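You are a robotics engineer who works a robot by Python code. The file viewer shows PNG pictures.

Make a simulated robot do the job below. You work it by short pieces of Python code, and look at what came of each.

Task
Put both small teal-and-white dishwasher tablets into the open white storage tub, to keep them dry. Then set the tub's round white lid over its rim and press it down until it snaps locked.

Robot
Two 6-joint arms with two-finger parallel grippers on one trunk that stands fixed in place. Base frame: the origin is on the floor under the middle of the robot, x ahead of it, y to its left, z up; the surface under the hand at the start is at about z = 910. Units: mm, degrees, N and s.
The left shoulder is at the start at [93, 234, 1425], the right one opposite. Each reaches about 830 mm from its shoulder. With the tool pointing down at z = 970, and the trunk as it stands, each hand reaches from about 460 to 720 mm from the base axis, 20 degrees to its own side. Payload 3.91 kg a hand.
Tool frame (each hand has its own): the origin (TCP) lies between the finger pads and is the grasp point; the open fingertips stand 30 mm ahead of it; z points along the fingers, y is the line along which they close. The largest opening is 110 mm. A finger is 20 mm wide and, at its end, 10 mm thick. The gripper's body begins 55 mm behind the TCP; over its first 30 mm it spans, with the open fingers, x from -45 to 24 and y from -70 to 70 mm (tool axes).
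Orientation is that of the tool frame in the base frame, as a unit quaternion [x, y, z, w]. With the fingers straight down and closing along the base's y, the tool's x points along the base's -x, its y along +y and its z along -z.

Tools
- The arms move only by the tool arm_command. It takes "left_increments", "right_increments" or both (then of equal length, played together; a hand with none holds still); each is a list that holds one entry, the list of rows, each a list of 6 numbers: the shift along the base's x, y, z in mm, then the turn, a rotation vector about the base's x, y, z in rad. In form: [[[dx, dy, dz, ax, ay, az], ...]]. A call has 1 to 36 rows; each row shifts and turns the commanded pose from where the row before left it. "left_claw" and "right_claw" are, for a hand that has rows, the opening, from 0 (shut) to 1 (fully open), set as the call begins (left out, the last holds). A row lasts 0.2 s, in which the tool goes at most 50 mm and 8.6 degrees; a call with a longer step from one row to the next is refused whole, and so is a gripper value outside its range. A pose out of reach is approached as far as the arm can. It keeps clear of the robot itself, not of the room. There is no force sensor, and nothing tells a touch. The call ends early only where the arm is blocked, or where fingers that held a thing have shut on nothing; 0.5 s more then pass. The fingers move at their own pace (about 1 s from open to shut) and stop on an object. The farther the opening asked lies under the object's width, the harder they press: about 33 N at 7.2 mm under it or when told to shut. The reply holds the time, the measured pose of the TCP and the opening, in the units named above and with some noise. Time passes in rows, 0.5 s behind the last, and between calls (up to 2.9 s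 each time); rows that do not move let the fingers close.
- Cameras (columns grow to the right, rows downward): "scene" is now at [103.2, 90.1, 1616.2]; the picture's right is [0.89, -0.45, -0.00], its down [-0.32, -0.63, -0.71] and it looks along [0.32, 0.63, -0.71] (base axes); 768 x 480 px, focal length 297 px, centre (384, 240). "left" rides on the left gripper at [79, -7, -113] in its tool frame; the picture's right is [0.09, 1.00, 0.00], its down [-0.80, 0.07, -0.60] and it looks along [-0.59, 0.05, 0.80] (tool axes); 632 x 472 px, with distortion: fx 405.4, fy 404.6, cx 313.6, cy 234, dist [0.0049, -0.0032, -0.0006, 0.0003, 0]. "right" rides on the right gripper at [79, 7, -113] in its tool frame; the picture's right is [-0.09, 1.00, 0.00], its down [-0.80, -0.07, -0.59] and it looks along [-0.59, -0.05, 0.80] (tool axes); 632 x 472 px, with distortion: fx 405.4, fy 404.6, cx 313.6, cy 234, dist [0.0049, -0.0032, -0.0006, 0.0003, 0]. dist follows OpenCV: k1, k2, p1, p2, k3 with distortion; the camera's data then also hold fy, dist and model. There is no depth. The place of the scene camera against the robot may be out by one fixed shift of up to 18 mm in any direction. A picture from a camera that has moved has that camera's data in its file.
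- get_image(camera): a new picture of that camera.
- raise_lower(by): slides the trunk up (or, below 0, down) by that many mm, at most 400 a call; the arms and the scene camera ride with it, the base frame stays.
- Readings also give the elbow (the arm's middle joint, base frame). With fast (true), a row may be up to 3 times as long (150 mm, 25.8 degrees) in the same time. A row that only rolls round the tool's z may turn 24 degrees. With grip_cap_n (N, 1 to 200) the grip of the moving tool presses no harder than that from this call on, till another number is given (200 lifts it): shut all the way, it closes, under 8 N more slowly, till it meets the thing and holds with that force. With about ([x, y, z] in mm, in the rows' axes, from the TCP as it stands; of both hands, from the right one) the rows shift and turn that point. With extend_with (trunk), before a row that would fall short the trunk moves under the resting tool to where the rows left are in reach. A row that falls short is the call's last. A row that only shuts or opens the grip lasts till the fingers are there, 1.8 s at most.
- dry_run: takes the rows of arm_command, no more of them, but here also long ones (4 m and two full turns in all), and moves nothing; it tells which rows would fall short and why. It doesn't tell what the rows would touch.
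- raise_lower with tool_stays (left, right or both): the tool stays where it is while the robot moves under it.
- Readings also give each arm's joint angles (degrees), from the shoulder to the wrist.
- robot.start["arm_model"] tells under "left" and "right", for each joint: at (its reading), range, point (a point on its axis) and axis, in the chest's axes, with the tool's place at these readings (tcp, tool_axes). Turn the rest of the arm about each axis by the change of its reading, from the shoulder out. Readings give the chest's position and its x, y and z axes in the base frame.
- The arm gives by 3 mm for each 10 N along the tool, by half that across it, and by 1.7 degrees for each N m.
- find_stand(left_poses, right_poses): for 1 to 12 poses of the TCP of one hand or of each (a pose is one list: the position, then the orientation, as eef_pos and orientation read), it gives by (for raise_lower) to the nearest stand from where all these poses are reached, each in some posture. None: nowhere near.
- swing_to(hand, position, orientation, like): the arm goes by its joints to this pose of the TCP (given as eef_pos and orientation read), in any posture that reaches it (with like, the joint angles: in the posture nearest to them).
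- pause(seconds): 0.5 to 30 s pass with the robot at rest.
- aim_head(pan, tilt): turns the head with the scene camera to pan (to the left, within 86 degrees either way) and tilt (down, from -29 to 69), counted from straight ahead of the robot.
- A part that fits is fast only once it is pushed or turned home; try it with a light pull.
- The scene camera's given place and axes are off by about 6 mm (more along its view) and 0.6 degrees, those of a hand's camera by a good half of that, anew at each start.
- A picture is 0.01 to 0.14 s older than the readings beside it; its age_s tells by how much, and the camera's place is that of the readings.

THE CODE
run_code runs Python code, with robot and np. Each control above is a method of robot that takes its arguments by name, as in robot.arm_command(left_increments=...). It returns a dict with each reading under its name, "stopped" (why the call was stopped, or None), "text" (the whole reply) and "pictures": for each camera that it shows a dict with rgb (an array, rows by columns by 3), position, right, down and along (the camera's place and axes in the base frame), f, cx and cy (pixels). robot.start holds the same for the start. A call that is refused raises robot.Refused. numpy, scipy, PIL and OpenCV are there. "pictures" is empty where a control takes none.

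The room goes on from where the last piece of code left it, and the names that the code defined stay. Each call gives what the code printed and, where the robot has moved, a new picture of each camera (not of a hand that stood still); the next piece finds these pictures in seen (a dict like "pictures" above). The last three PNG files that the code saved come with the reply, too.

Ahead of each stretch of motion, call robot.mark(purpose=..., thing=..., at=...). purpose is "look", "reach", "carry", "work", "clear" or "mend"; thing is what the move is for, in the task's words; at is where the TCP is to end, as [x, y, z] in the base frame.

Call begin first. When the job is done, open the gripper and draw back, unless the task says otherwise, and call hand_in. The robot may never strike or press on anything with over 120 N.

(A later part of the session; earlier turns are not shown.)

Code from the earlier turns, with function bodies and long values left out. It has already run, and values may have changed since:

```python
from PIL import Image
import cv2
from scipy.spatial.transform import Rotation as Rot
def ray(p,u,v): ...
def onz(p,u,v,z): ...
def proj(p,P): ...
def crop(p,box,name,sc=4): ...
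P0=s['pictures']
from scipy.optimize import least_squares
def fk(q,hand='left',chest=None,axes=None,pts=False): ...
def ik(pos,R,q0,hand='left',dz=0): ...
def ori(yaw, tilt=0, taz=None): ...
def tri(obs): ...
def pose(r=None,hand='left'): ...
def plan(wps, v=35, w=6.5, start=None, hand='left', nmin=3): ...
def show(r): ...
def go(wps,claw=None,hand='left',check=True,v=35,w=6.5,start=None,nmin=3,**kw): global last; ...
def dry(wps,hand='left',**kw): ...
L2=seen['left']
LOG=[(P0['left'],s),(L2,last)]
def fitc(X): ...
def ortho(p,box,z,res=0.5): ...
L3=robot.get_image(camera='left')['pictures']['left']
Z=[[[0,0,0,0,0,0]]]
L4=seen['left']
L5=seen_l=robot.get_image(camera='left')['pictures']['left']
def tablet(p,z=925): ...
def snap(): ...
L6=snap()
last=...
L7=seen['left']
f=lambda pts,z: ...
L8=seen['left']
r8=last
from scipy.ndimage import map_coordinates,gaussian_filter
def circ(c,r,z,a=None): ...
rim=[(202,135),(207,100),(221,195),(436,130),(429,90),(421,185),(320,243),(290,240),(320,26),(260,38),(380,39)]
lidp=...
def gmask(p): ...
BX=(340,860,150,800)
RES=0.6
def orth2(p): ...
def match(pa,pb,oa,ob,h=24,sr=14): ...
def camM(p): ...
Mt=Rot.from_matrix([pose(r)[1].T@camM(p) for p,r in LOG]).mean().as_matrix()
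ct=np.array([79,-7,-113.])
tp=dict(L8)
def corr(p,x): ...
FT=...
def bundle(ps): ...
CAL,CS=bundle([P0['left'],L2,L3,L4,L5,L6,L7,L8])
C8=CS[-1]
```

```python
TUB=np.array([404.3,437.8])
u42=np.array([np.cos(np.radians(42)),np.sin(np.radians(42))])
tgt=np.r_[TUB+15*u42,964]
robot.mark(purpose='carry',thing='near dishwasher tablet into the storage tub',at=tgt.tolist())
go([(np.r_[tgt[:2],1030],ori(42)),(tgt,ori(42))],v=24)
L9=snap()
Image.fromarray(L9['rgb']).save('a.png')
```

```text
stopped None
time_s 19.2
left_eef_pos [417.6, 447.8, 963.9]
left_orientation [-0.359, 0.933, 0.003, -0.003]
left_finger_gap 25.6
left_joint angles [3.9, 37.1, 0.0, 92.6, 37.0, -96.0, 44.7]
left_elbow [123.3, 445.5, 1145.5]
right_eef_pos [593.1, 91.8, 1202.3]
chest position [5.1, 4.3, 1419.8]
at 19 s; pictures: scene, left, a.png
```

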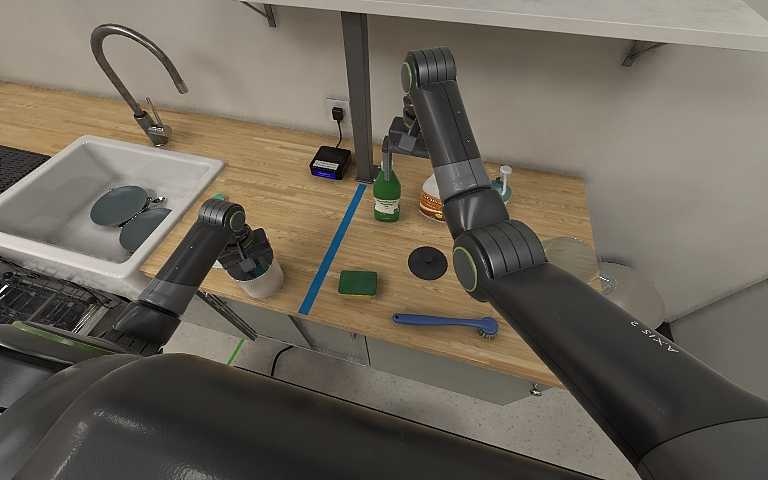

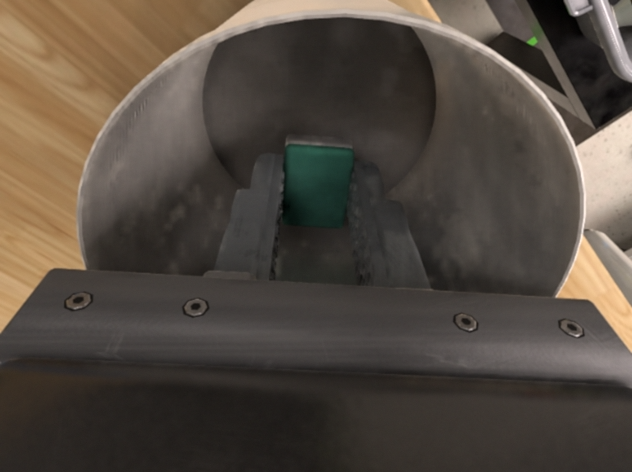

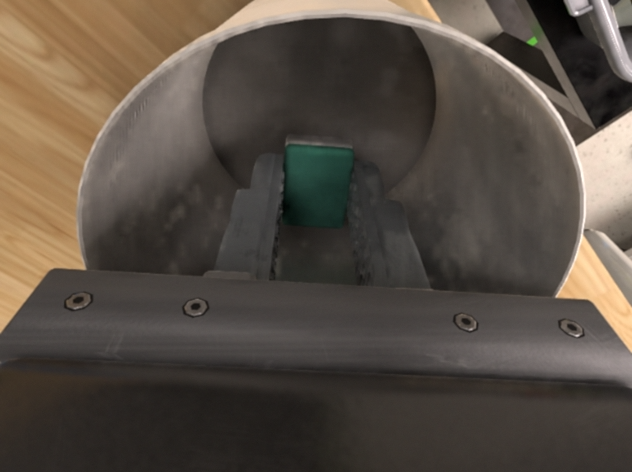

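```python
def avgcam(n=8,cam='left'):
    ps=[robot.get_image(camera=cam)['pictures'][cam] for _ in range(n)]
    q=dict(ps[-1]);M=Rot.from_matrix([camM(p) for p in ps]).mean().as_matrix()
    print('pos sd',np.round(np.std([p['position'] for p in ps],0),2))
    q.update(position=np.mean([p['position'] for p in ps],0),right=M[:,0],down=M[:,1],along=M[:,2],rgb=np.mean([p['rgb'] for p in ps],0).round().astype(np.uint8))
    return q
C9=corr(L9,CAL)
rim9=[(77,215),(84,172),(105,123),(150,72),(215,32),(270,16),(330,10),(400,15),(470,37),(530,80),(570,137),(586,205),(578,255),(560,293),(85,265)]
for z in (1005,1008,1010,1012,1015): print('rim',z,fitc(np.array([onz(C9,u,v,z) for u,v in rim9])),fitc(np.array([onz(C8,u,v,z) for u,v in rim]))[:2])
print(L9['position'],seen['left']['position'])
# far tablet: scene offset -> true
T1=np.array([613+6,679+20,915.])
for dz in (-80,-100,-120,-140,-160,-200):
    for tilt in (25,30,35,40,45):
        R=ori(54,tilt);p=T1+[0,0,2]-R@[0,0,24]
        q,e,P=ik(p,R,last['left_joint angles'],dz=dz)
        if e<1: print('tab1',dz,tilt,p,q,P[3],P[5])
```

```text
rim 1005 (array([407.6, 440.2]), np.float64(57.55819196640558), np.float64(0.17238541879493896)) (array([406.2, 439.9]), np.float64(55.40500001784518))
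rim 1008 (array([405.9, 438. ]), np.float64(55.16826249200602), np.float64(0.16522763674410715)) (array([405.3, 438.8]), np.float64(54.482242770720276))
rim 1010 (array([404.7, 436.6]), np.float64(53.574976175738016), np.float64(0.16045578204355532)) (array([404.7, 438.1]), np.float64(53.86707127263861))
rim 1012 (array([403.5, 435.1]), np.float64(51.98168985946717), np.float64(0.1556839273429923)) (array([404.1, 437.4]), np.float64(53.25189977455326))
rim 1015 (array([401.8, 432.9]), np.float64(49.591760385062834), np.float64(0.14852614529216895)) (array([403.2, 436.4]), np.float64(52.329142527425965))
[ 364.1  388.8 1077. ] [ 364.1  388.8 1077. ]
tab1 -80 35 [610.9 687.9 936.7] [ 42.2  42.1   0.   22.4  16.5 -45.2  32.1] [ 314.8  445.7 1175.7] [ 546.9  599.7 1092.3]
tab1 -80 40 [609.9 686.5 935.4] [ 36.9  41.4   0.   31.   11.6 -44.5  38.7] [ 293.9  447.5 1153.3] [ 538.2  587.7 1080.9]
tab1 -80 45 [609.  685.3 934. ] [ 33.4  40.5   0.   35.9   5.6 -42.3  44.9] [ 279.6  446.4 1138. ] [ 530.1  576.6 1068.3]
tab1 -100 30 [611.9 689.3 937.8] [ 46.7  43.9   0.   18.2  20.5 -50.1  26.6] [ 328.5  449.2 1180.2] [ 556.1  612.4 1102.3]
tab1 -100 35 [610.9 687.9 936.7] [ 39.6  43.4   0.   30.5  17.2 -50.9  33.5] [ 301.8  454.4 1150.3] [ 546.9  599.7 1092.3]
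tab1 -100 40 [609.9 686.5 935.4] [ 35.3  42.7   0.   37.2  12.6 -49.3  39.1] [ 284.5  455.2 1132.3] [ 538.2  587.7 1080.9]
tab1 -100 45 [609.  685.3 934. ] [ 32.1  41.9   0.   41.5   7.1 -46.8  44.7] [ 271.3  453.9 1118.4] [ 530.1  576.6 1068.3]
tab1 -120 30 [611.9 689.3 937.8] [ 43.8  45.2   0.   27.   21.1 -56.2  28.7] [ 314.9  458.1 1152.6] [ 556.1  612.4 1102.3]
tab1 -120 35 [610.9 687.9 936.7] [ 38.3  44.7   0.   36.1  17.9 -55.4  34.3] [ 293.9  461.5 1130.1] [ 546.9  599.7 1092.3]
tab1 -120 40 [609.9 686.5 935.4] [ 34.3  44.1   0.   42.   13.7 -53.3  39.4] [ 278.   462.1 1113.9] [ 538.2  587.7 1080.9]
tab1 -120 45 [609.  685.3 934. ] [ 31.2  43.2   0.   46.1   8.5 -50.7  44.4] [ 265.3  460.8 1100.8] [ 530.1  576.6 1068.3]
tab1 -140 25 [613.  690.8 938.8] [ 50.7  46.5   0.   18.4  23.1 -59.2  23.2] [ 335.5  457.1 1165.6] [ 565.9  625.8 1111. ]
tab1 -140 30 [611.9 689.3 937.8] [ 42.5  46.4   0.   32.5  21.7 -60.6  29.8] [ 307.3  465.  1132. ] [ 556.1  612.4 1102.3]
tab1 -140 35 [610.9 687.9 936.7] [ 37.6  46.    0.   40.4  18.7 -59.2  34.8] [ 288.5  467.9 1112.4] [ 546.9  599.7 1092.3]
tab1 -140 40 [609.9 686.5 935.4] [ 33.8  45.4   0.   45.9  14.7 -56.9  39.5] [ 273.5  468.5 1097.3] [ 538.2  587.7 1080.9]
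tab1 -140 45 [609.  685.3 934. ] [ 30.8  44.6   0.   49.9   9.8 -54.2  44.2] [ 261.1  467.4 1084.6] [ 530.1  576.6 1068.3]
tab1 -160 25 [613.  690.8 938.8] [ 48.6  47.7   0.   25.6  23.8 -64.4  24.9] [ 325.7  464.6 1140.9] [ 565.9  625.8 1111. ]
tab1 -160 30 [611.9 689.3 937.8] [ 42.   47.6   0.   36.7  22.4 -64.4  30.5] [ 302.4  470.9 1114.3] [ 556.1  612.4 1102.3]
tab1 -160 35 [610.9 687.9 936.7] [ 37.3  47.3   0.   44.   19.5 -62.6  35.2] [ 284.9  473.7 1096.3] [ 546.9  599.7 1092.3]
tab1 -160 40 [609.9 686.5 935.4] [ 33.7  46.7   0.   49.3  15.7 -60.2  39.6] [ 270.4  474.4 1081.9] [ 538.2  587.7 1080.9]
tab1 -160 45 [609.  685.3 934. ] [ 30.6  46.    0.   53.2  11.1 -57.4  43.9] [ 258.2  473.6 1069.5] [ 530.1  576.6 1068.3]
tab1 -200 25 [613.  690.8 938.8] [ 47.8  50.    0.   33.5  24.7 -71.7  26.4] [ 317.3  475.2 1105.4] [ 565.9  625.8 1111. ]
tab1 -200 30 [611.9 689.3 937.8] [ 42.1  50.    0.   42.7  23.5 -70.7  31.2] [ 297.6  480.8 1083.8] [ 556.1  612.4 1102.3]
tab1 -200 35 [610.9 687.9 936.7] [ 37.7  49.8   0.   49.3  21.1 -68.7  35.4] [ 281.3  483.9 1067.5] [ 546.9  599.7 1092.3]
tab1 -200 40 [609.9 686.5 935.4] [ 34.1  49.4   0.   54.5  17.7 -66.1  39.4] [ 267.4  485.2 1053.9] [ 538.2  587.7 1080.9]
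tab1 -200 45 [609.  685.3 934. ] [ 31.   48.7   0.   58.5  13.5 -63.2  43.3] [ 255.4  485.  1041.9] [ 530.1  576.6 1068.3]
at 19 s; pictures: none, as the robot has not moved
```

```python
RP=robot.get_image(camera='right')['pictures']['right']
for n,(u,v),z in [('spray front',(282,172),910),('spray l',(235,178),910),('spray r',(326,192),910),('green front',(410,120),910),('neck',(268,305),1060),('neck',(268,305),1090),('greencap',(465,265),1090),('greencap',(465,265),1060)]:
    print(n,onz(RP,u,v,z))
crop(P0['scene'],(560,230,768,430),'a.png',5)
crop(seen['scene'],(0,230,300,400),'b.png',4)
crop(P0['scene'],(150,150,470,480),'c.png',3)
def simpath(wps,q,start,dz=0,**kw):
    rows,P,R=plan(wps,start=start,**kw)
    for p,Rm in zip(P,R.as_matrix()):
        q,e,PP=ik(p,Rm,q,dz=dz);print(p,q,round(e,1),'el',PP[3],'wr',PP[5])
    return q
Rg=ori(54,35);pg=T1+[0,0,2]-Rg@[0,0,24]
q=simpath([([500,545,1062],ori(48,15)),(pg-Rg@[0,0,45]+[0,0,15],Rg)],last['left_joint angles'],(np.array([417,448,1064.]),ori(42)),dz=-100)
```

```text
spray front [722.7  44.9 910. ]
spray l [725.3  -8.9 910. ]
spray r [752.8  91.9 910. ]
green front [675.5 184.  910. ]
neck [ 777.    34.2 1060. ]
neck [ 746.2   41.8 1090. ]
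greencap [ 718.   191.8 1090. ]
greencap [ 745.   204.1 1060. ]
[ 417.  448. 1064.] [  12.8   59.6    0.   110.5   65.6 -111.8   64.3] 0.0 el [ 158.2  534.5 1153.8] wr [ 417.  448. 1254.]
[ 424.2  456.2 1064. ] [  13.3   59.6    0.   109.    64.1 -111.2   63.1] 0.0 el [ 160.4  534.3 1154.5] wr [ 421.4  453.3 1254. ]
[ 440.3  474.6 1063.8] [  14.5   59.5    0.   105.7   60.5 -109.6   60.5] 0.0 el [ 166.   533.4 1155.5] wr [ 431.   465.  1253.4]
[ 462.1  499.8 1063.4] [  16.3   59.     0.   101.    55.6 -107.1   57.1] 0.0 el [ 174.3  531.2 1155.8] wr [ 444.2  480.8 1251.6]
[ 483.1  524.6 1062.7] [  18.2   58.3    0.    96.2   50.6 -104.1   53.9] 0.0 el [ 183.4  528.1 1155.4] wr [ 456.9  496.1 1248.7]
[ 503.3  549.  1061.7] [  20.1   57.4    0.    91.3   45.8 -100.7   51.1] 0.0 el [ 193.2  524.3 1154.6] wr [ 469.3  510.8 1244.7]
[ 522.8  573.1 1056.4] [ 22.1  55.9   0.   85.9  40.4 -96.5  48. ] 0.0 el [ 203.8  518.3 1151.3] wr [ 482.   524.6 1235.5]
[ 541.8  596.8 1045.3] [ 23.9  54.    0.   79.8  35.  -91.1  45.2] 0.0 el [ 214.7  510.4 1146.3] wr [ 494.6  538.3 1219.7]
[ 560.3  620.3 1029.6] [ 25.8  51.8   0.   72.9  29.7 -84.4  42.9] 0.0 el [ 226.6  501.  1140.8] wr [ 507.   551.8 1198.6]
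[ 578.   643.4 1010.6] [ 28.   49.5   0.   64.8  24.6 -76.5  41.1] 0.0 el [ 240.7  490.3 1136.6] wr [ 519.3  565.1 1173.4]
[590.4 659.8 995.5] [ 30.1  47.8   0.   57.8  21.1 -69.9  40.2] 0.0 el [ 253.   481.7 1135.4] wr [ 527.9  574.6 1153.4]
[595.7 667.  988.5] [ 31.2  47.1   0.   54.4  19.5 -66.7  39.9] 0.0 el [ 259.2  477.7 1135.7] wr [ 531.7  578.8 1144.2]
at 19 s; pictures: a.png, b.png, c.png
```

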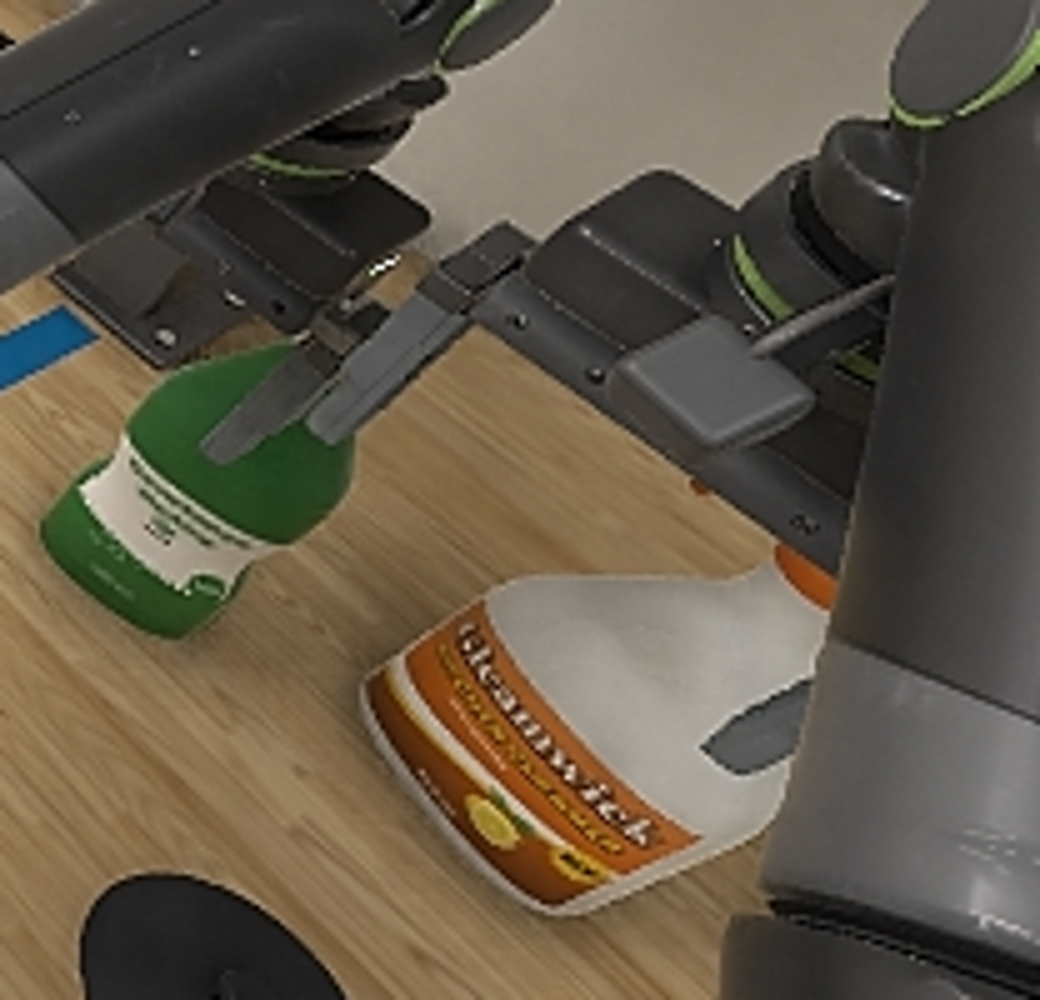

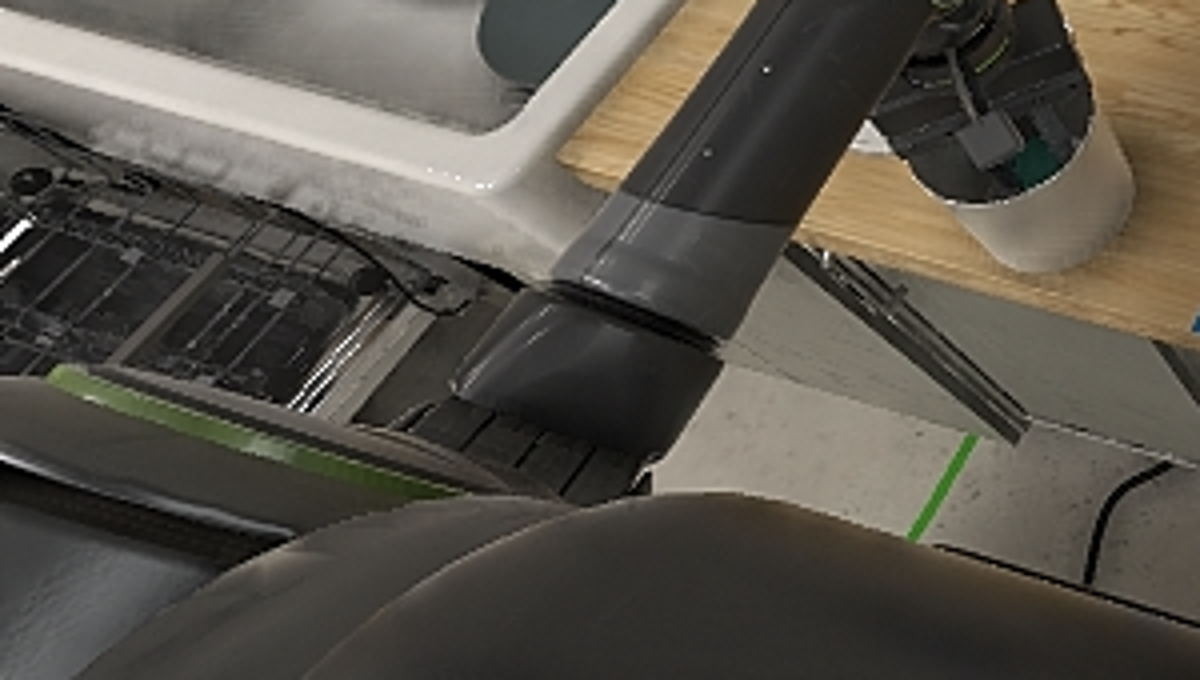

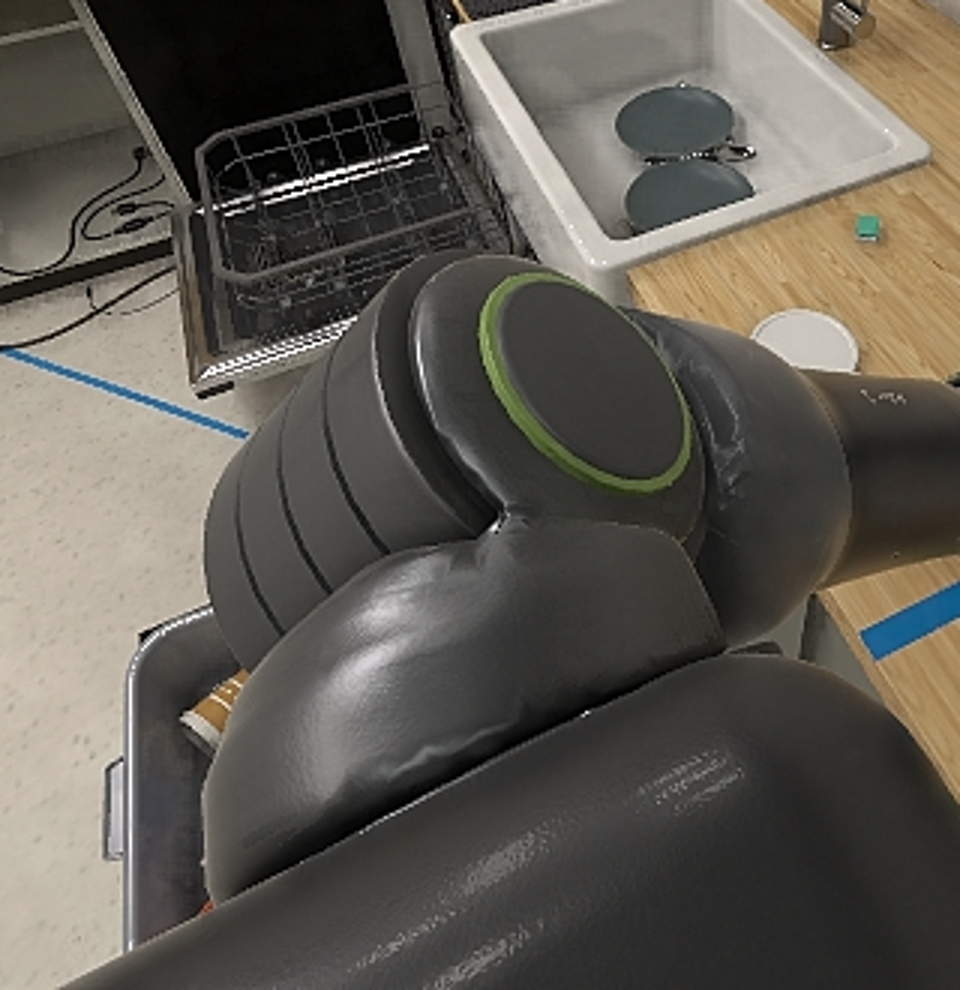

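```python
def vcam(pos,R):
    t=corr(tp,CAL);q=dict(t);M=R@camM(t);q.update(position=np.array(pos)+R@t['position'],right=M[:,0],down=M[:,1],along=M[:,2]);return q
U=proj(vcam([482,556,1072],ori(47,3)),circ([458,583],57,920));print(U.min(0),U.max(0))
robot.mark(purpose='clear',thing='near dishwasher tablet',at=[416,448,1055])
last=robot.arm_command(left_increments=Z,left_claw=0.33);show(last)
La=snap();Image.fromarray(La['rgb']).save('a.png')
robot.mark(purpose='reach',thing='far dishwasher tablet',at=[611,688,937])
go([([416,448,1040],ori(42)),([432,475,1068],ori(43)),([482,556,1072],ori(47,3))],v=34)
L10=snap()
```

```text
[281.  -20.5] [461.9 162.7]
stopped None
time_s 19.9
left_eef_pos [418.0, 447.5, 963.8]
left_orientation [-0.359, 0.933, 0.002, -0.004]
left_finger_gap 36.6
left_joint angles [4.0, 37.1, 0.0, 92.5, 37.0, -96.1, 44.6]
left_elbow [124.6, 446.9, 1141.2]
right_eef_pos [593.1, 91.8, 1202.4]
chest position [5.1, 4.2, 1419.8]
stopped None
time_s 22.2
left_eef_pos [480.9, 556.2, 1072.8]
left_orientation [-0.397, 0.917, 0.011, 0.024]
left_finger_gap 36.6
left_joint angles [16.8, 53.1, 0.0, 80.0, 49.5, -97.8, 42.6]
left_elbow [183.8, 509.1, 1228.1]
right_eef_pos [593.1, 91.8, 1202.4]
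chest position [7.3, 4.6, 1418.9]
at 22 s; pictures: scene, left, a.png
```

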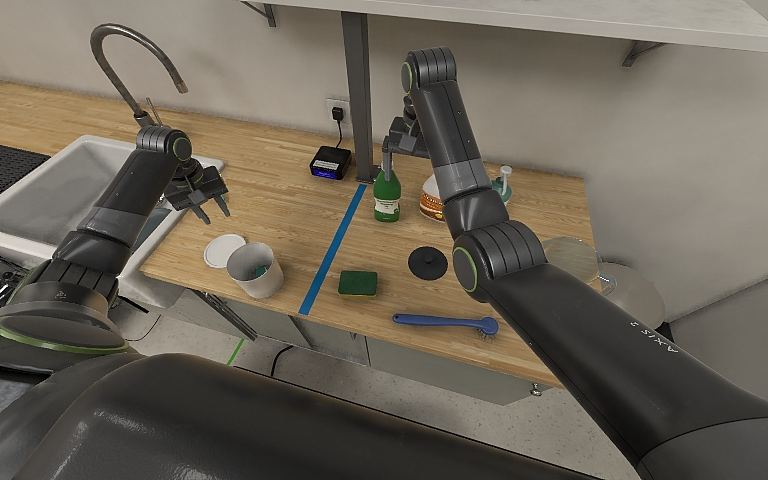

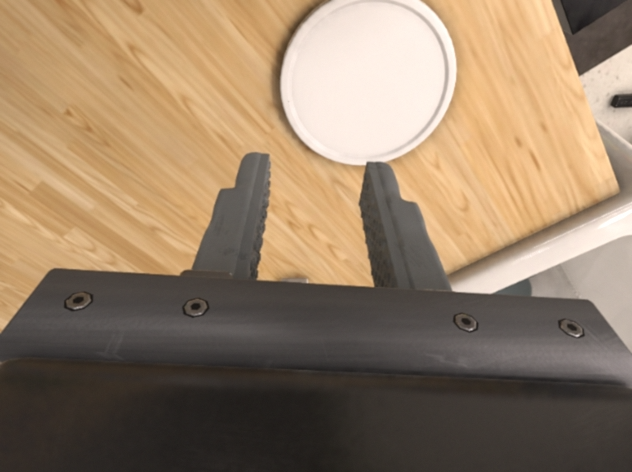

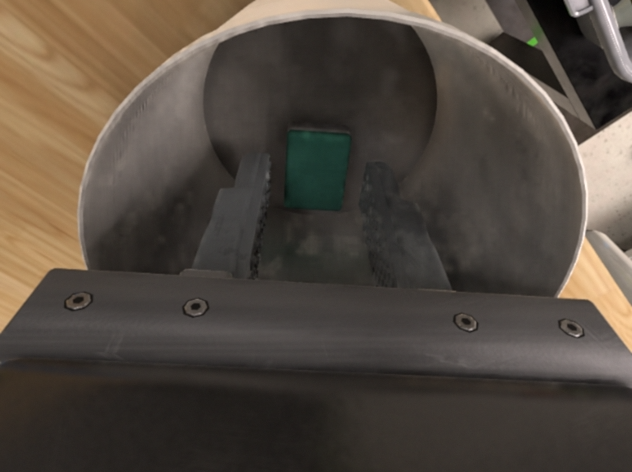

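```python
S10=seen['scene']
CAL,CS=bundle([P0['left'],L2,L3,L4,L5,L6,L7,L8,L10])
C10=CS[-1];C8=CS[-2];C5=CS[4];C2=CS[1]
def lidedge(p,c,r,z,span=5,mode='sat'):
    img=p['rgb'].astype(np.float32);g=cv2.GaussianBlur(img[...,2],(0,0),.7);out=[]
    for a in np.linspace(0,2*np.pi,120,endpoint=False):
        rr=np.arange(r-span,r+span,.1);U=proj(p,np.c_[c[0]+rr*np.cos(a),c[1]+rr*np.sin(a),np.full(len(rr),z)])
        if U.min()<1 or U[:,0].max()>630 or U[:,1].max()>470: continue
        v=map_coordinates(g,[U[:,1],U[:,0]],order=1);d=-np.gradient(gaussian_filter(v,2))
        if v[:10].mean()<170 or v[:10].mean()-v[-10:].mean()<50: continue
        out.append(U[d.argmax()])
    return np.array(out)
def rfit(X):
    k=np.ones(len(X),bool)
    for t in (3,2,1.2,.8,.6):
        c,r,sd=fitc(X[k]);k=abs(np.linalg.norm(X[:,:2]-c,axis=1)-r)<t
    return c,round(r,2),round(sd,2),k.sum()
for nm,C in (('10',C10),('8',C8),('5',C5),('2',C2)):
    E=lidedge(C,[459,583],56,921)
    for z in (917,920,923): print(nm,z,rfit(np.array([onz(C,u,v,z) for u,v in E])))
print('edge',onz(C10,553,2,909),onz(C10,619,190,909),onz(C8,372,0,909),onz(C8,524,205,909),onz(C8,600,300,909))
print('tab',onz(C10,278,279,909),onz(C10,308,279,909))
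crop(L10,(265,0,475,180),'a.png',6)
crop(S10,(100,225,300,375),'b.png',6)
```

```text
[(0, 1, 36), (0, 2, 7), (0, 3, 14), (0, 4, 9), (0, 5, 6), (0, 6, 13), (0, 7, 7), (1, 2, 12), (1, 3, 19), (1, 7, 4), (2, 3, 12), (3, 7, 4), (4, 5, 9), (4, 6, 12), (4, 7, 5), (5, 6, 10), (5, 7, 3), (6, 7, 4)]
t [-1.8  0.5  0. ] rot mrad [-0.9  4.3  6.3] z,w,tip [907.3   9.6  30. ] sd [0.3 0.5 0.6] [2.1 1.7 1.5] 0.8765146862767996 rms 0.399313138219971
[array([-0. ,  0.5]), array([-0.2,  0.4]), array([ 0.4, -0.1]), array([0.1, 0.4]), array([0.4, 0.5]), array([ 0.8, -0.2]), array([-0.9, -0.5]), array([-0.9, -0.6])]
10 917 (array([459.8, 587.1]), np.float64(56.77), np.float64(0.13), np.int64(83))
10 920 (array([459.4, 586. ]), np.float64(56.12), np.float64(0.13), np.int64(83))
10 923 (array([459.1, 584.9]), np.float64(55.48), np.float64(0.13), np.int64(83))
8 917 (array([460.1, 585.9]), np.float64(56.73), np.float64(0.28), np.int64(53))
8 920 (array([458.9, 583.6]), np.float64(56.1), np.float64(0.27), np.int64(53))
8 923 (array([457.7, 581.2]), np.float64(55.46), np.float64(0.27), np.int64(53))
5 917 (array([461.7, 585.1]), np.float64(56.09), np.float64(0.21), np.int64(26))
5 920 (array([463.3, 581.3]), np.float64(55.14), np.float64(0.21), np.int64(26))
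5 923 (array([465. , 577.4]), np.float64(54.2), np.float64(0.2), np.int64(26))
2 917 (array([460.6, 586.2]), np.float64(57.0), np.float64(0.11), np.int64(21))
2 920 (array([461.7, 581.8]), np.float64(56.18), np.float64(0.11), np.int64(21))
2 923 (array([462.8, 577.4]), np.float64(55.35), np.float64(0.11), np.int64(21))
edge [345.7 615.6 909. ] [347.  784.6 909. ] [346.4 423.6 909. ] [346. 621. 909.] [342.  773.7 909. ]
tab [629.4 690.7 909. ] [606.8 708.7 909. ]
at 22 s; pictures: a.png, b.png
```

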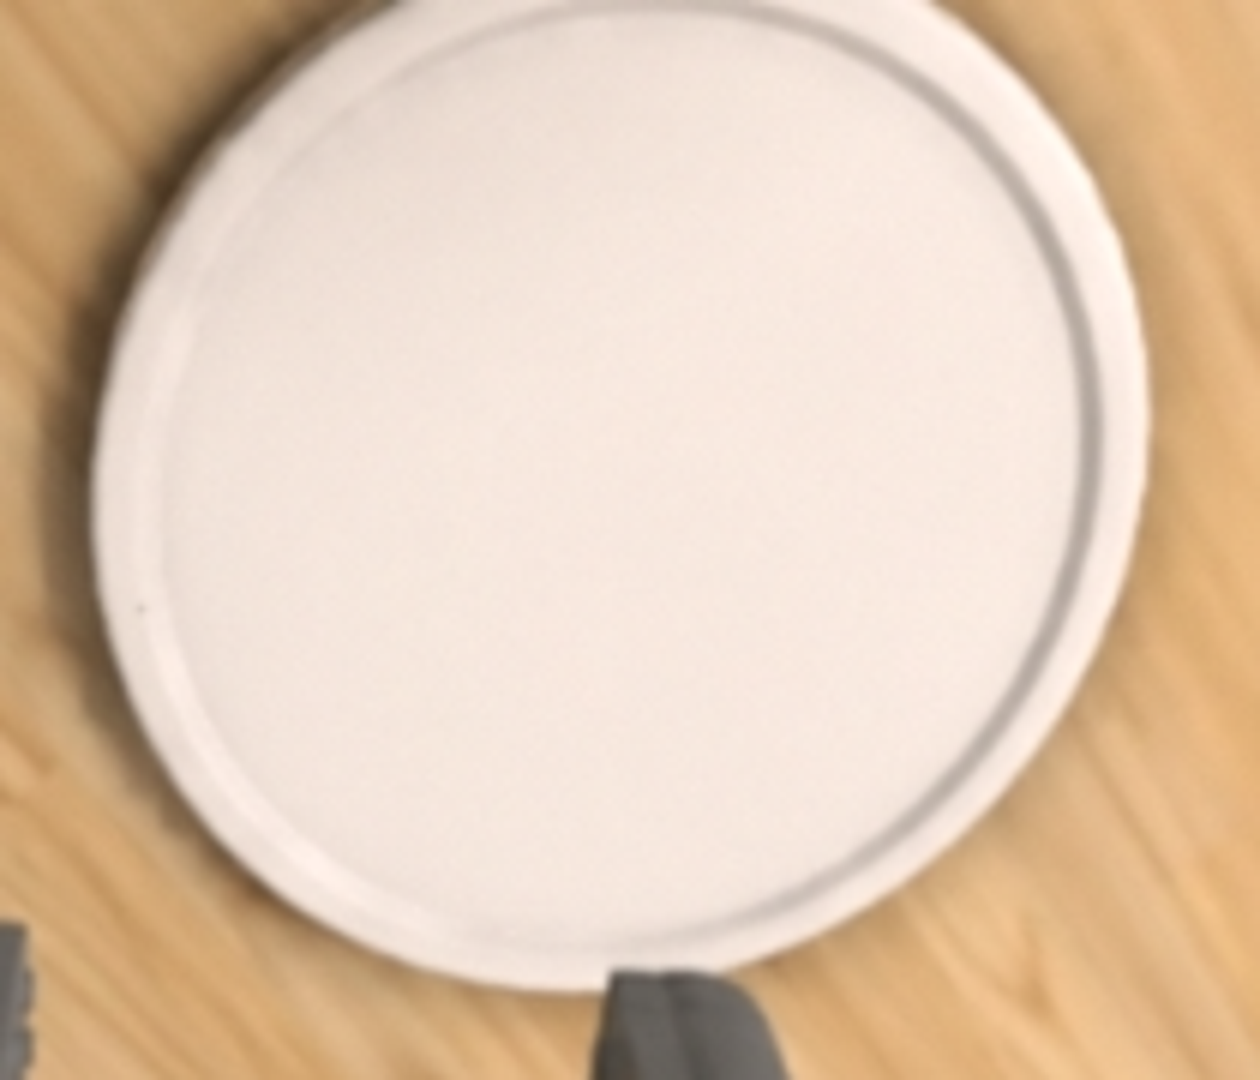

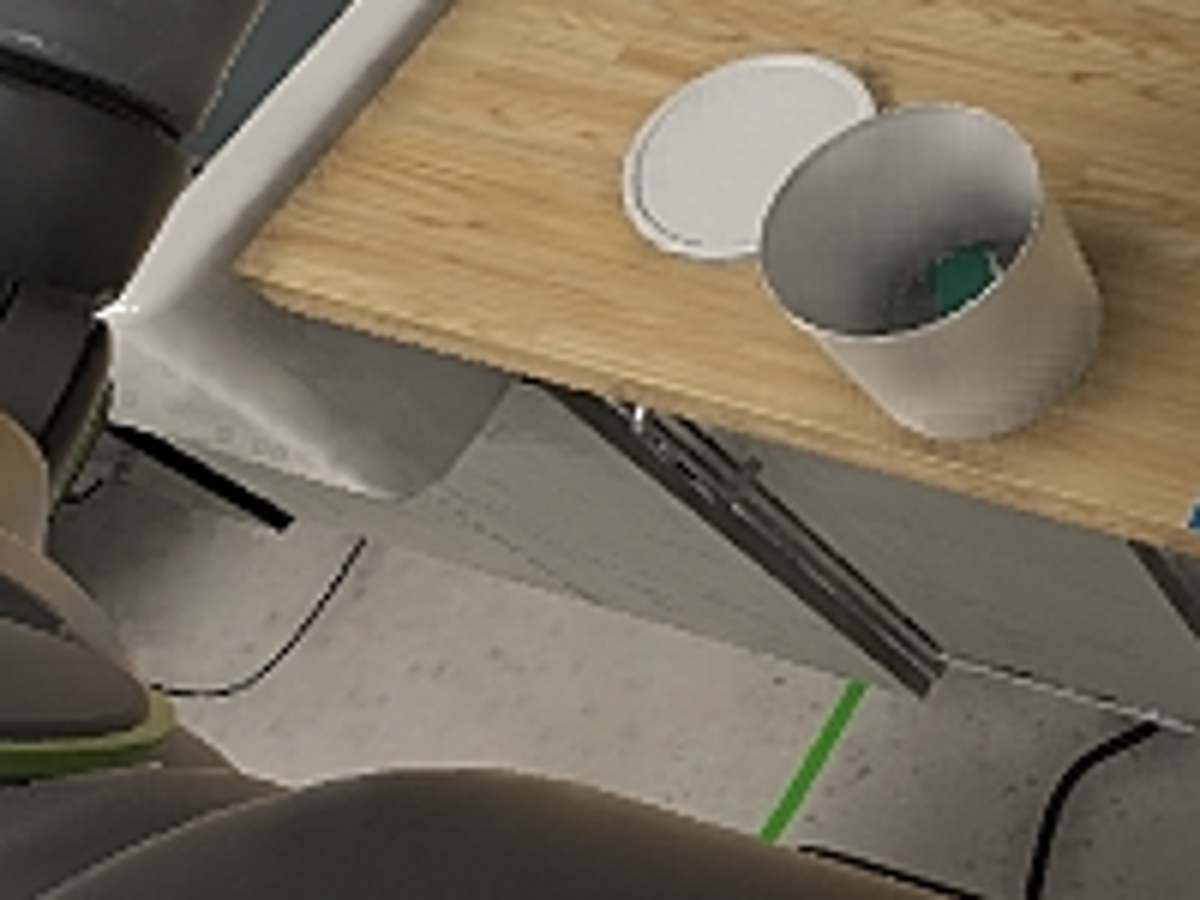

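```python
crop(L10,(260,260,330,295),'a.png',14)
print(onz(C10,280,277.5,907.5),onz(C10,307,278,907.5))
T1=np.array([628,713,914.])
for dz in (-100,-120,-140,-160):
    for tilt in (30,35,40,45):
        R=ori(53,tilt);p=T1+[0,0,4]-R@[0,0,24]
        q,e,P=ik(p,R,last['left_joint angles'],dz=dz)
        print('tab1',dz,tilt,round(e,1),p,q,P[3],P[5])
for dz in (-120,-140):
  for p,R in (([404,438,1066],ori(42)),([395,429,964],ori(42)),([404,438,1045],ori(42)),([440,566,940],ori(45))):
    q,e,P=ik(np.array(p,float),R,last['left_joint angles'],dz=dz);print(dz,p,round(e,1),q,P[3])
for tilt in (35,40):
    R=ori(53,tilt);p=T1+[0,0,4]-R@[0,0,24]
    print(robot.find_stand(left_poses=[p.tolist()+Rot.from_matrix(R).as_quat().tolist()])['text'])
print('sink edge',onz(C10,447,275,912),onz(C10,619,193,912),onz(C10,450,280,925),onz(C10,632,200,925))
```

```text
[627.6 691.5 907.5] [607.7 708.2 907.5]
tab1 -100 30 10.2 [620.8 703.4 938.8] [ 52.4  44.3   0.    7.   21.4 -43.7  21. ] [ 346.3  445.1 1206.2] [ 555.   620.7 1105.4]
tab1 -100 35 0.2 [619.7 702.  937.7] [ 51.5  43.4   0.    7.   18.2 -38.8  24. ] [ 345.7  441.9 1199.5] [ 554.   614.8 1093.4]
tab1 -100 40 0.0 [618.7 700.7 936.4] [ 40.9  43.    0.   25.9  14.1 -43.1  33.6] [ 308.   451.2 1153.9] [ 545.2  603.1 1081.9]
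tab1 -100 45 0.0 [617.8 699.4 935. ] [ 36.5  42.3   0.   32.5   8.7 -41.5  40.2] [ 290.9  451.9 1135.1] [ 537.   592.1 1069.3]
tab1 -120 30 4.1 [620.8 703.4 938.8] [ 54.1  45.2   0.    7.   21.1 -45.8  20.4] [ 349.3  447.3 1196.6] [ 560.2  624.8 1104.1]
tab1 -120 35 0.0 [619.7 702.  937.7] [ 44.7  44.8   0.   23.6  18.8 -49.   28.3] [ 318.8  455.8 1154.9] [ 554.2  615.  1093.3]
tab1 -120 40 0.0 [618.7 700.7 936.4] [ 39.   44.3   0.   32.7  15.  -48.3  34.5] [ 297.5  459.1 1131.2] [ 545.2  603.1 1081.9]
tab1 -120 45 0.0 [617.8 699.4 935. ] [ 35.1  43.6   0.   38.2  10.  -46.   40.2] [ 282.4  459.3 1114.9] [ 537.   592.1 1069.3]
tab1 -140 30 0.0 [620.8 703.4 938.8] [ 51.5  46.3   0.   15.2  21.4 -52.   22.3] [ 338.9  455.  1168.7] [ 563.6  627.5 1103.3]
tab1 -140 35 0.0 [619.7 702.  937.7] [ 42.8  46.1   0.   30.2  19.4 -54.   29.5] [ 309.1  463.4 1132.1] [ 554.2  615.  1093.3]
tab1 -140 40 0.0 [618.7 700.7 936.4] [ 37.9  45.6   0.   37.7  15.9 -52.4  35. ] [ 290.7  465.9 1112.3] [ 545.2  603.1 1081.9]
tab1 -140 45 0.0 [617.8 699.4 935. ] [ 34.3  44.9   0.   42.8  11.2 -49.9  40.2] [ 276.5  466.  1097.2] [ 537.   592.1 1069.3]
tab1 -160 30 0.0 [620.8 703.4 938.8] [ 48.6  47.5   0.   24.   22.1 -58.2  24.4] [ 326.2  463.8 1140.2] [ 563.6  627.5 1103.3]
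tab1 -160 35 0.0 [619.7 702.  937.7] [ 42.   47.3   0.   34.9  20.1 -58.   30.3] [ 303.1  469.7 1113.3] [ 554.2  615.  1093.3]
tab1 -160 40 0.0 [618.7 700.7 936.4] [ 37.4  46.9   0.   41.7  16.7 -56.1  35.2] [ 286.1  472.  1095.3] [ 545.2  603.1 1081.9]
tab1 -160 45 0.0 [617.8 699.4 935. ] [ 33.9  46.3   0.   46.5  12.4 -53.4  40.1] [ 272.3  472.3 1081. ] [ 537.   592.1 1069.3]
-120 [404, 438, 1066] 0.0 [  12.7   63.3    0.   114.9   70.9 -112.1   69.2] [ 154.2  545.3 1153.1]
-120 [395, 429, 964] 0.0 [   4.6   49.6    0.   111.5   53.  -107.9   60.2] [ 124.4  501.3 1076.1]
-120 [404, 438, 1045] 0.0 [  11.    60.6    0.   114.1   67.1 -111.3   67.3] [ 149.4  538.  1136.7]
-120 [440, 566, 940] 0.0 [ 10.9  56.2   0.   80.6  55.4 -95.3  39.9] [ 152.8  524.  1114.3]
-140 [404, 438, 1066] 0.0 [  14.5   65.8    0.   115.4   74.3 -112.8   70.9] [ 158.7  551.3 1148.8]
-140 [395, 429, 964] 0.0 [   5.7   52.3    0.   113.1   56.5 -109.1   62.6] [ 129.3  511.4 1069.6]
-140 [404, 438, 1045] 0.0 [  12.6   63.2    0.   114.9   70.7 -112.    69.1] [ 154.   545.  1132.3]
-140 [440, 566, 940] 0.0 [ 11.2  58.4   0.   82.5  57.7 -96.9  41.4] [ 152.4  531.1 1105.6]
by: -300.0
by: -300.0
sink edge [498.6 783.9 912. ] [348.6 784.4 912. ] [496.1 777.4 925. ] [346.1 783.6 925. ]
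at 22 s; pictures: scene, a.png
```

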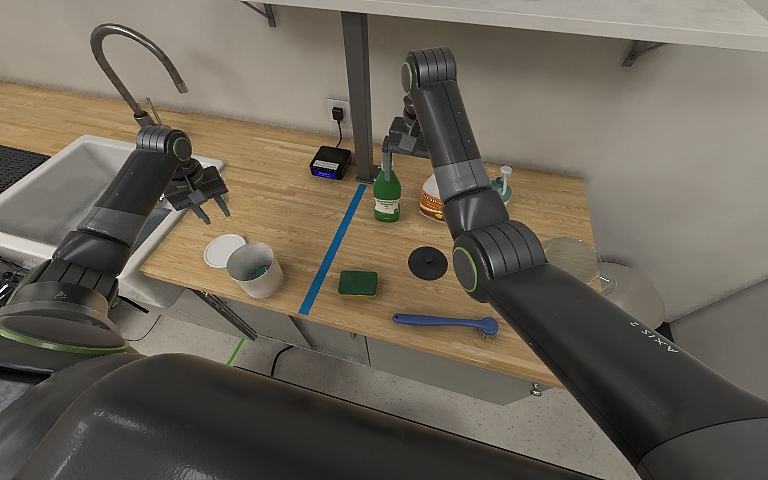

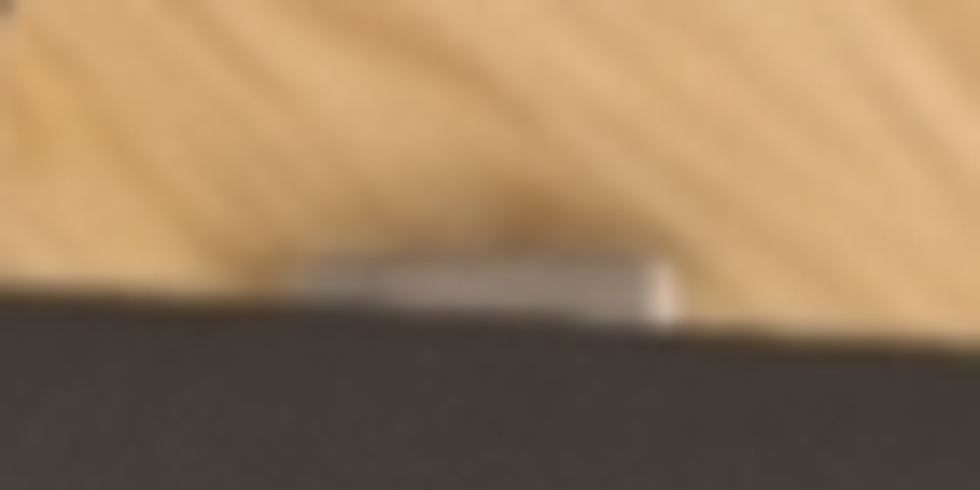

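```python
for dz in (110,140,170):
  for tilt in (35,40,45):
    R=ori(53,tilt);p=T1+[0,0,4+dz]-R@[0,0,24]
    print(dz,tilt,end=' ');dry([(p,R)])
```

```text
110 35 8 every row is in reach
110 40 8 every row is in reach
110 45 9 every row is in reach
140 35 8 every row is in reach
140 40 8 every row is in reach
140 45 9 every row is in reach
170 35 8 every row is in reach
170 40 8 every row is in reach
170 45 9 every row is in reach
at 22 s; pictures: scene
```

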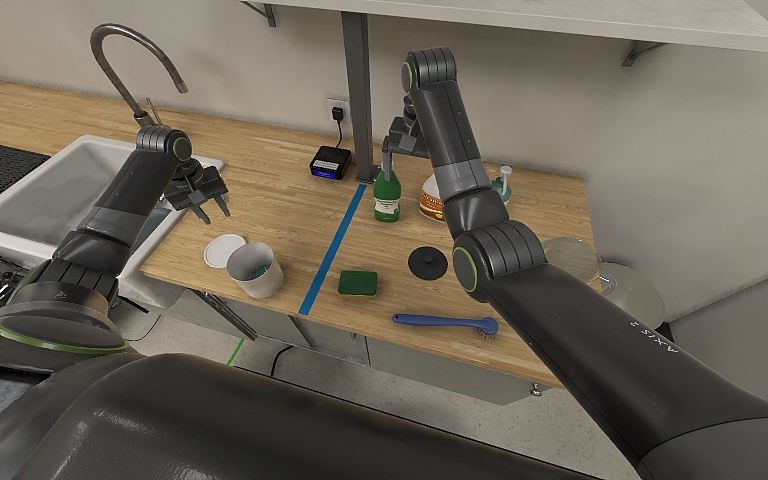

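```python
Rg=ori(53,37);pg=T1+[0,0,4]-Rg@[0,0,24]
pre=pg-Rg@[0,0,45]
robot.mark(purpose='reach',thing='far dishwasher tablet',at=pg.tolist())
go([(pre+[0,0,125],Rg)],claw=0.5)
last=robot.raise_lower(by=-125);show(last)
L11=snap();C11=corr(L11,CAL)
print(tablet(C11,922.5))
```

```text
stopped None
time_s 24.3
left_eef_pos [603.1, 681.2, 1097.8]
left_orientation [-0.423, 0.849, 0.141, 0.285]
left_finger_gap 54.6
left_joint angles [31.3, 48.5, 0.0, 54.8, 19.9, -65.1, 38.9]
left_elbow [257.0, 480.7, 1239.6]
right_eef_pos [593.3, 91.9, 1202.2]
chest position [6.3, 4.7, 1419.5]
stopped None
time_s 26.3
left_eef_pos [602.5, 681.1, 974.1]
left_orientation [-0.423, 0.848, 0.142, 0.286]
left_finger_gap 54.6
left_joint angles [31.4, 48.5, 0.0, 54.8, 19.9, -65.2, 38.9]
left_elbow [257.1, 483.0, 1115.0]
right_eef_pos [593.0, 91.3, 1077.5]
chest position [6.3, 3.6, 1293.7]
[array([625.3, 709.4,  39.1,  24.8,  52. ])]
at 26 s; pictures: scene, right, left
```

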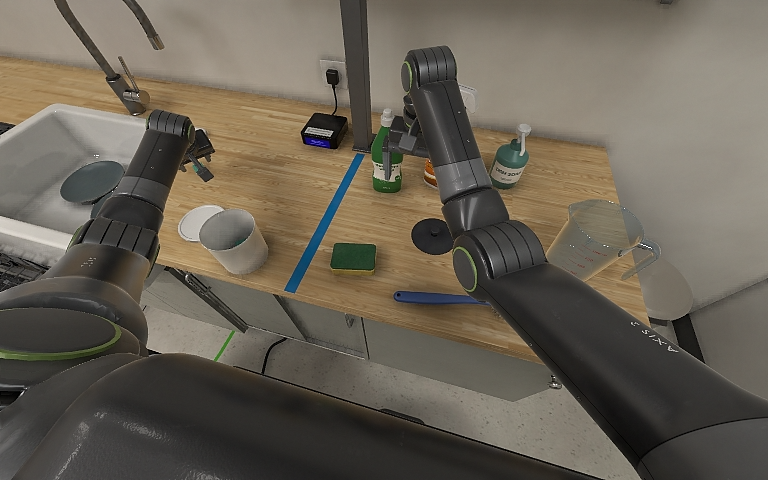

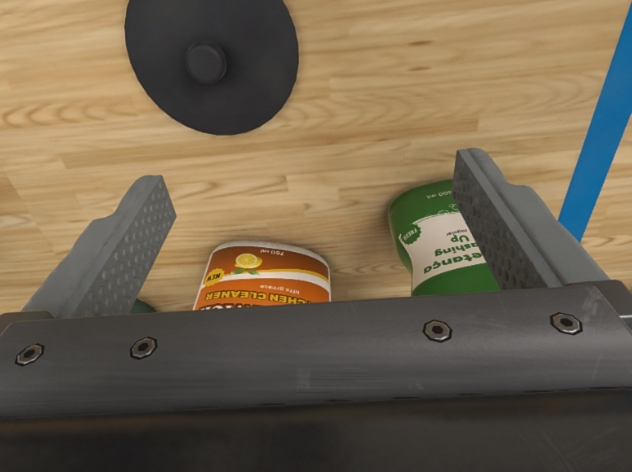

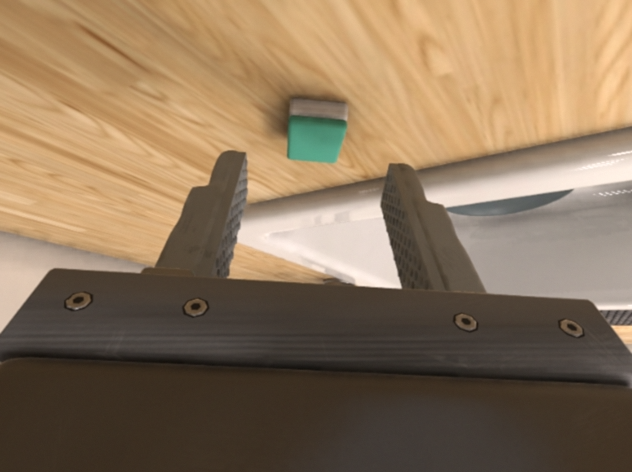

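```python
print(onz(C11,290,98,907.5),onz(C11,348,102,907.5),onz(C11,287,159,922.5),onz(C11,337,163,922.5))
u52=np.array([np.cos(np.radians(52)),np.sin(np.radians(52))])
pg=np.r_[np.array([626.5,711])-12.5*u52,940]
robot.mark(purpose='reach',thing='far dishwasher tablet',at=pg.tolist())
go([(pg,ori(52,37))],v=18)
L12=snap();t=tablet(corr(L12,CAL),922.5);print(t)
if t and np.linalg.norm(t[0][:2]-pose()[0][:2]-11*u52)<8 and pose()[0][2]<942.5:
    last=robot.arm_command(left_increments=Z,left_claw=0.0,grip_cap_n=15);show(last)
```

```text
[629.1 693.9 907.5] [607.8 709.1 907.5] [647.3 718.  922.5] [626.9 733.6 922.5]
stopped None
time_s 27.7
left_eef_pos [619.2, 701.6, 940.3]
left_orientation [-0.416, 0.852, 0.138, 0.285]
left_finger_gap 54.6
left_joint angles [39.0, 45.9, 0.0, 35.3, 19.2, -53.0, 31.4]
left_elbow [293.4, 466.0, 1130.0]
right_eef_pos [592.8, 90.9, 1077.0]
chest position [6.2, 3.2, 1293.7]
[array([625.6, 710. ,  40.5,  24.5,  52.4])]
stopped None
time_s 30.1
left_eef_pos [618.2, 702.3, 939.9]
left_orientation [-0.416, 0.853, 0.139, 0.284]
left_finger_gap 25.5
left_joint angles [39.0, 45.9, 0.0, 35.2, 19.1, -53.0, 31.3]
left_elbow [293.4, 466.0, 1130.0]
right_eef_pos [594.2, 90.1, 1076.8]
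chest position [5.8, 3.1, 1293.6]
at 30 s; pictures: scene, left
```

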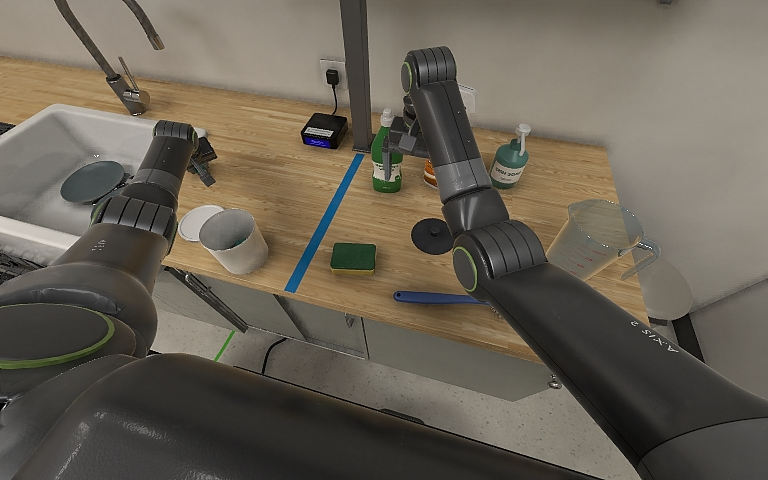

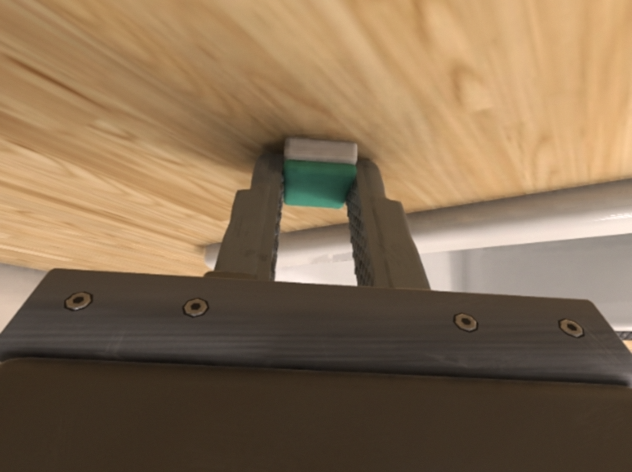

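```python
print(tablet(corr(La,CAL),925))
tgt=np.r_[TUB-13*u42,965]
W=[([596,674,990],ori(51,31)),([500,555,1068],ori(46,11)),(np.r_[tgt[:2],1074],ori(42))]
d=dry(W,v=38)
if d['every row is in reach']:
    robot.mark(purpose='carry',thing='far dishwasher tablet into the storage tub',at=tgt.tolist())
    go(W,v=38);L13=snap()
```

```text
[array([418.1, 447.7,  35.6,  25.3,  42.2])]
13 every row is in reach
at 30 s; pictures: scene
```

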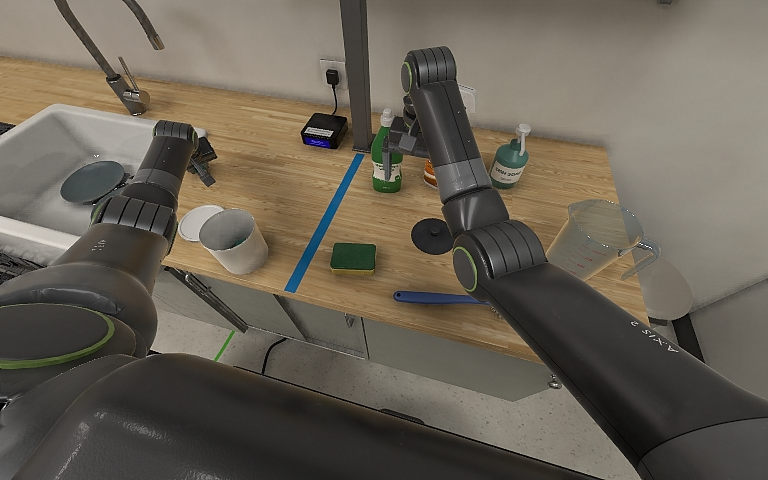

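```python
print(repr(d['every row is in reach']))
robot.mark(purpose='carry',thing='far dishwasher tablet into the storage tub',at=tgt.tolist())
go(W,v=38);L13=snap();C13=corr(L13,CAL)
from PIL import ImageDraw
def overlay(p,curves,name,sc=2,box=None):
    box=box or (0,0,p['rgb'].shape[1],p['rgb'].shape[0])
    im=Image.fromarray(p['rgb']).crop(box);im=im.resize((im.width*sc,im.height*sc),Image.BICUBIC);D=ImageDraw.Draw(im)
    for X,col in curves:
        for u,v in proj(p,X):
            x=(u-box[0]+.5)*sc;y=(v-box[1]+.5)*sc;D.ellipse((x-1,y-1,x+1,y+1),fill=col)
    im.save(name)
overlay(C13,[(circ(TUB,53.9,1009.5),'red'),(circ([460.3,586.3],56.8,917),'blue')],'a.png')
```

```text
''
stopped None
time_s 33.1
left_eef_pos [394.5, 427.0, 1072.7]
left_orientation [-0.362, 0.932, -0.001, 0.001]
left_finger_gap 25.7
left_joint angles [12.4, 66.2, 0.0, 119.6, 74.8, -111.7, 74.5]
left_elbow [148.4, 555.4, 1163.8]
right_eef_pos [594.7, 90.3, 1076.5]
chest position [5.8, 3.4, 1293.6]
at 33 s; pictures: scene, left, a.png
```

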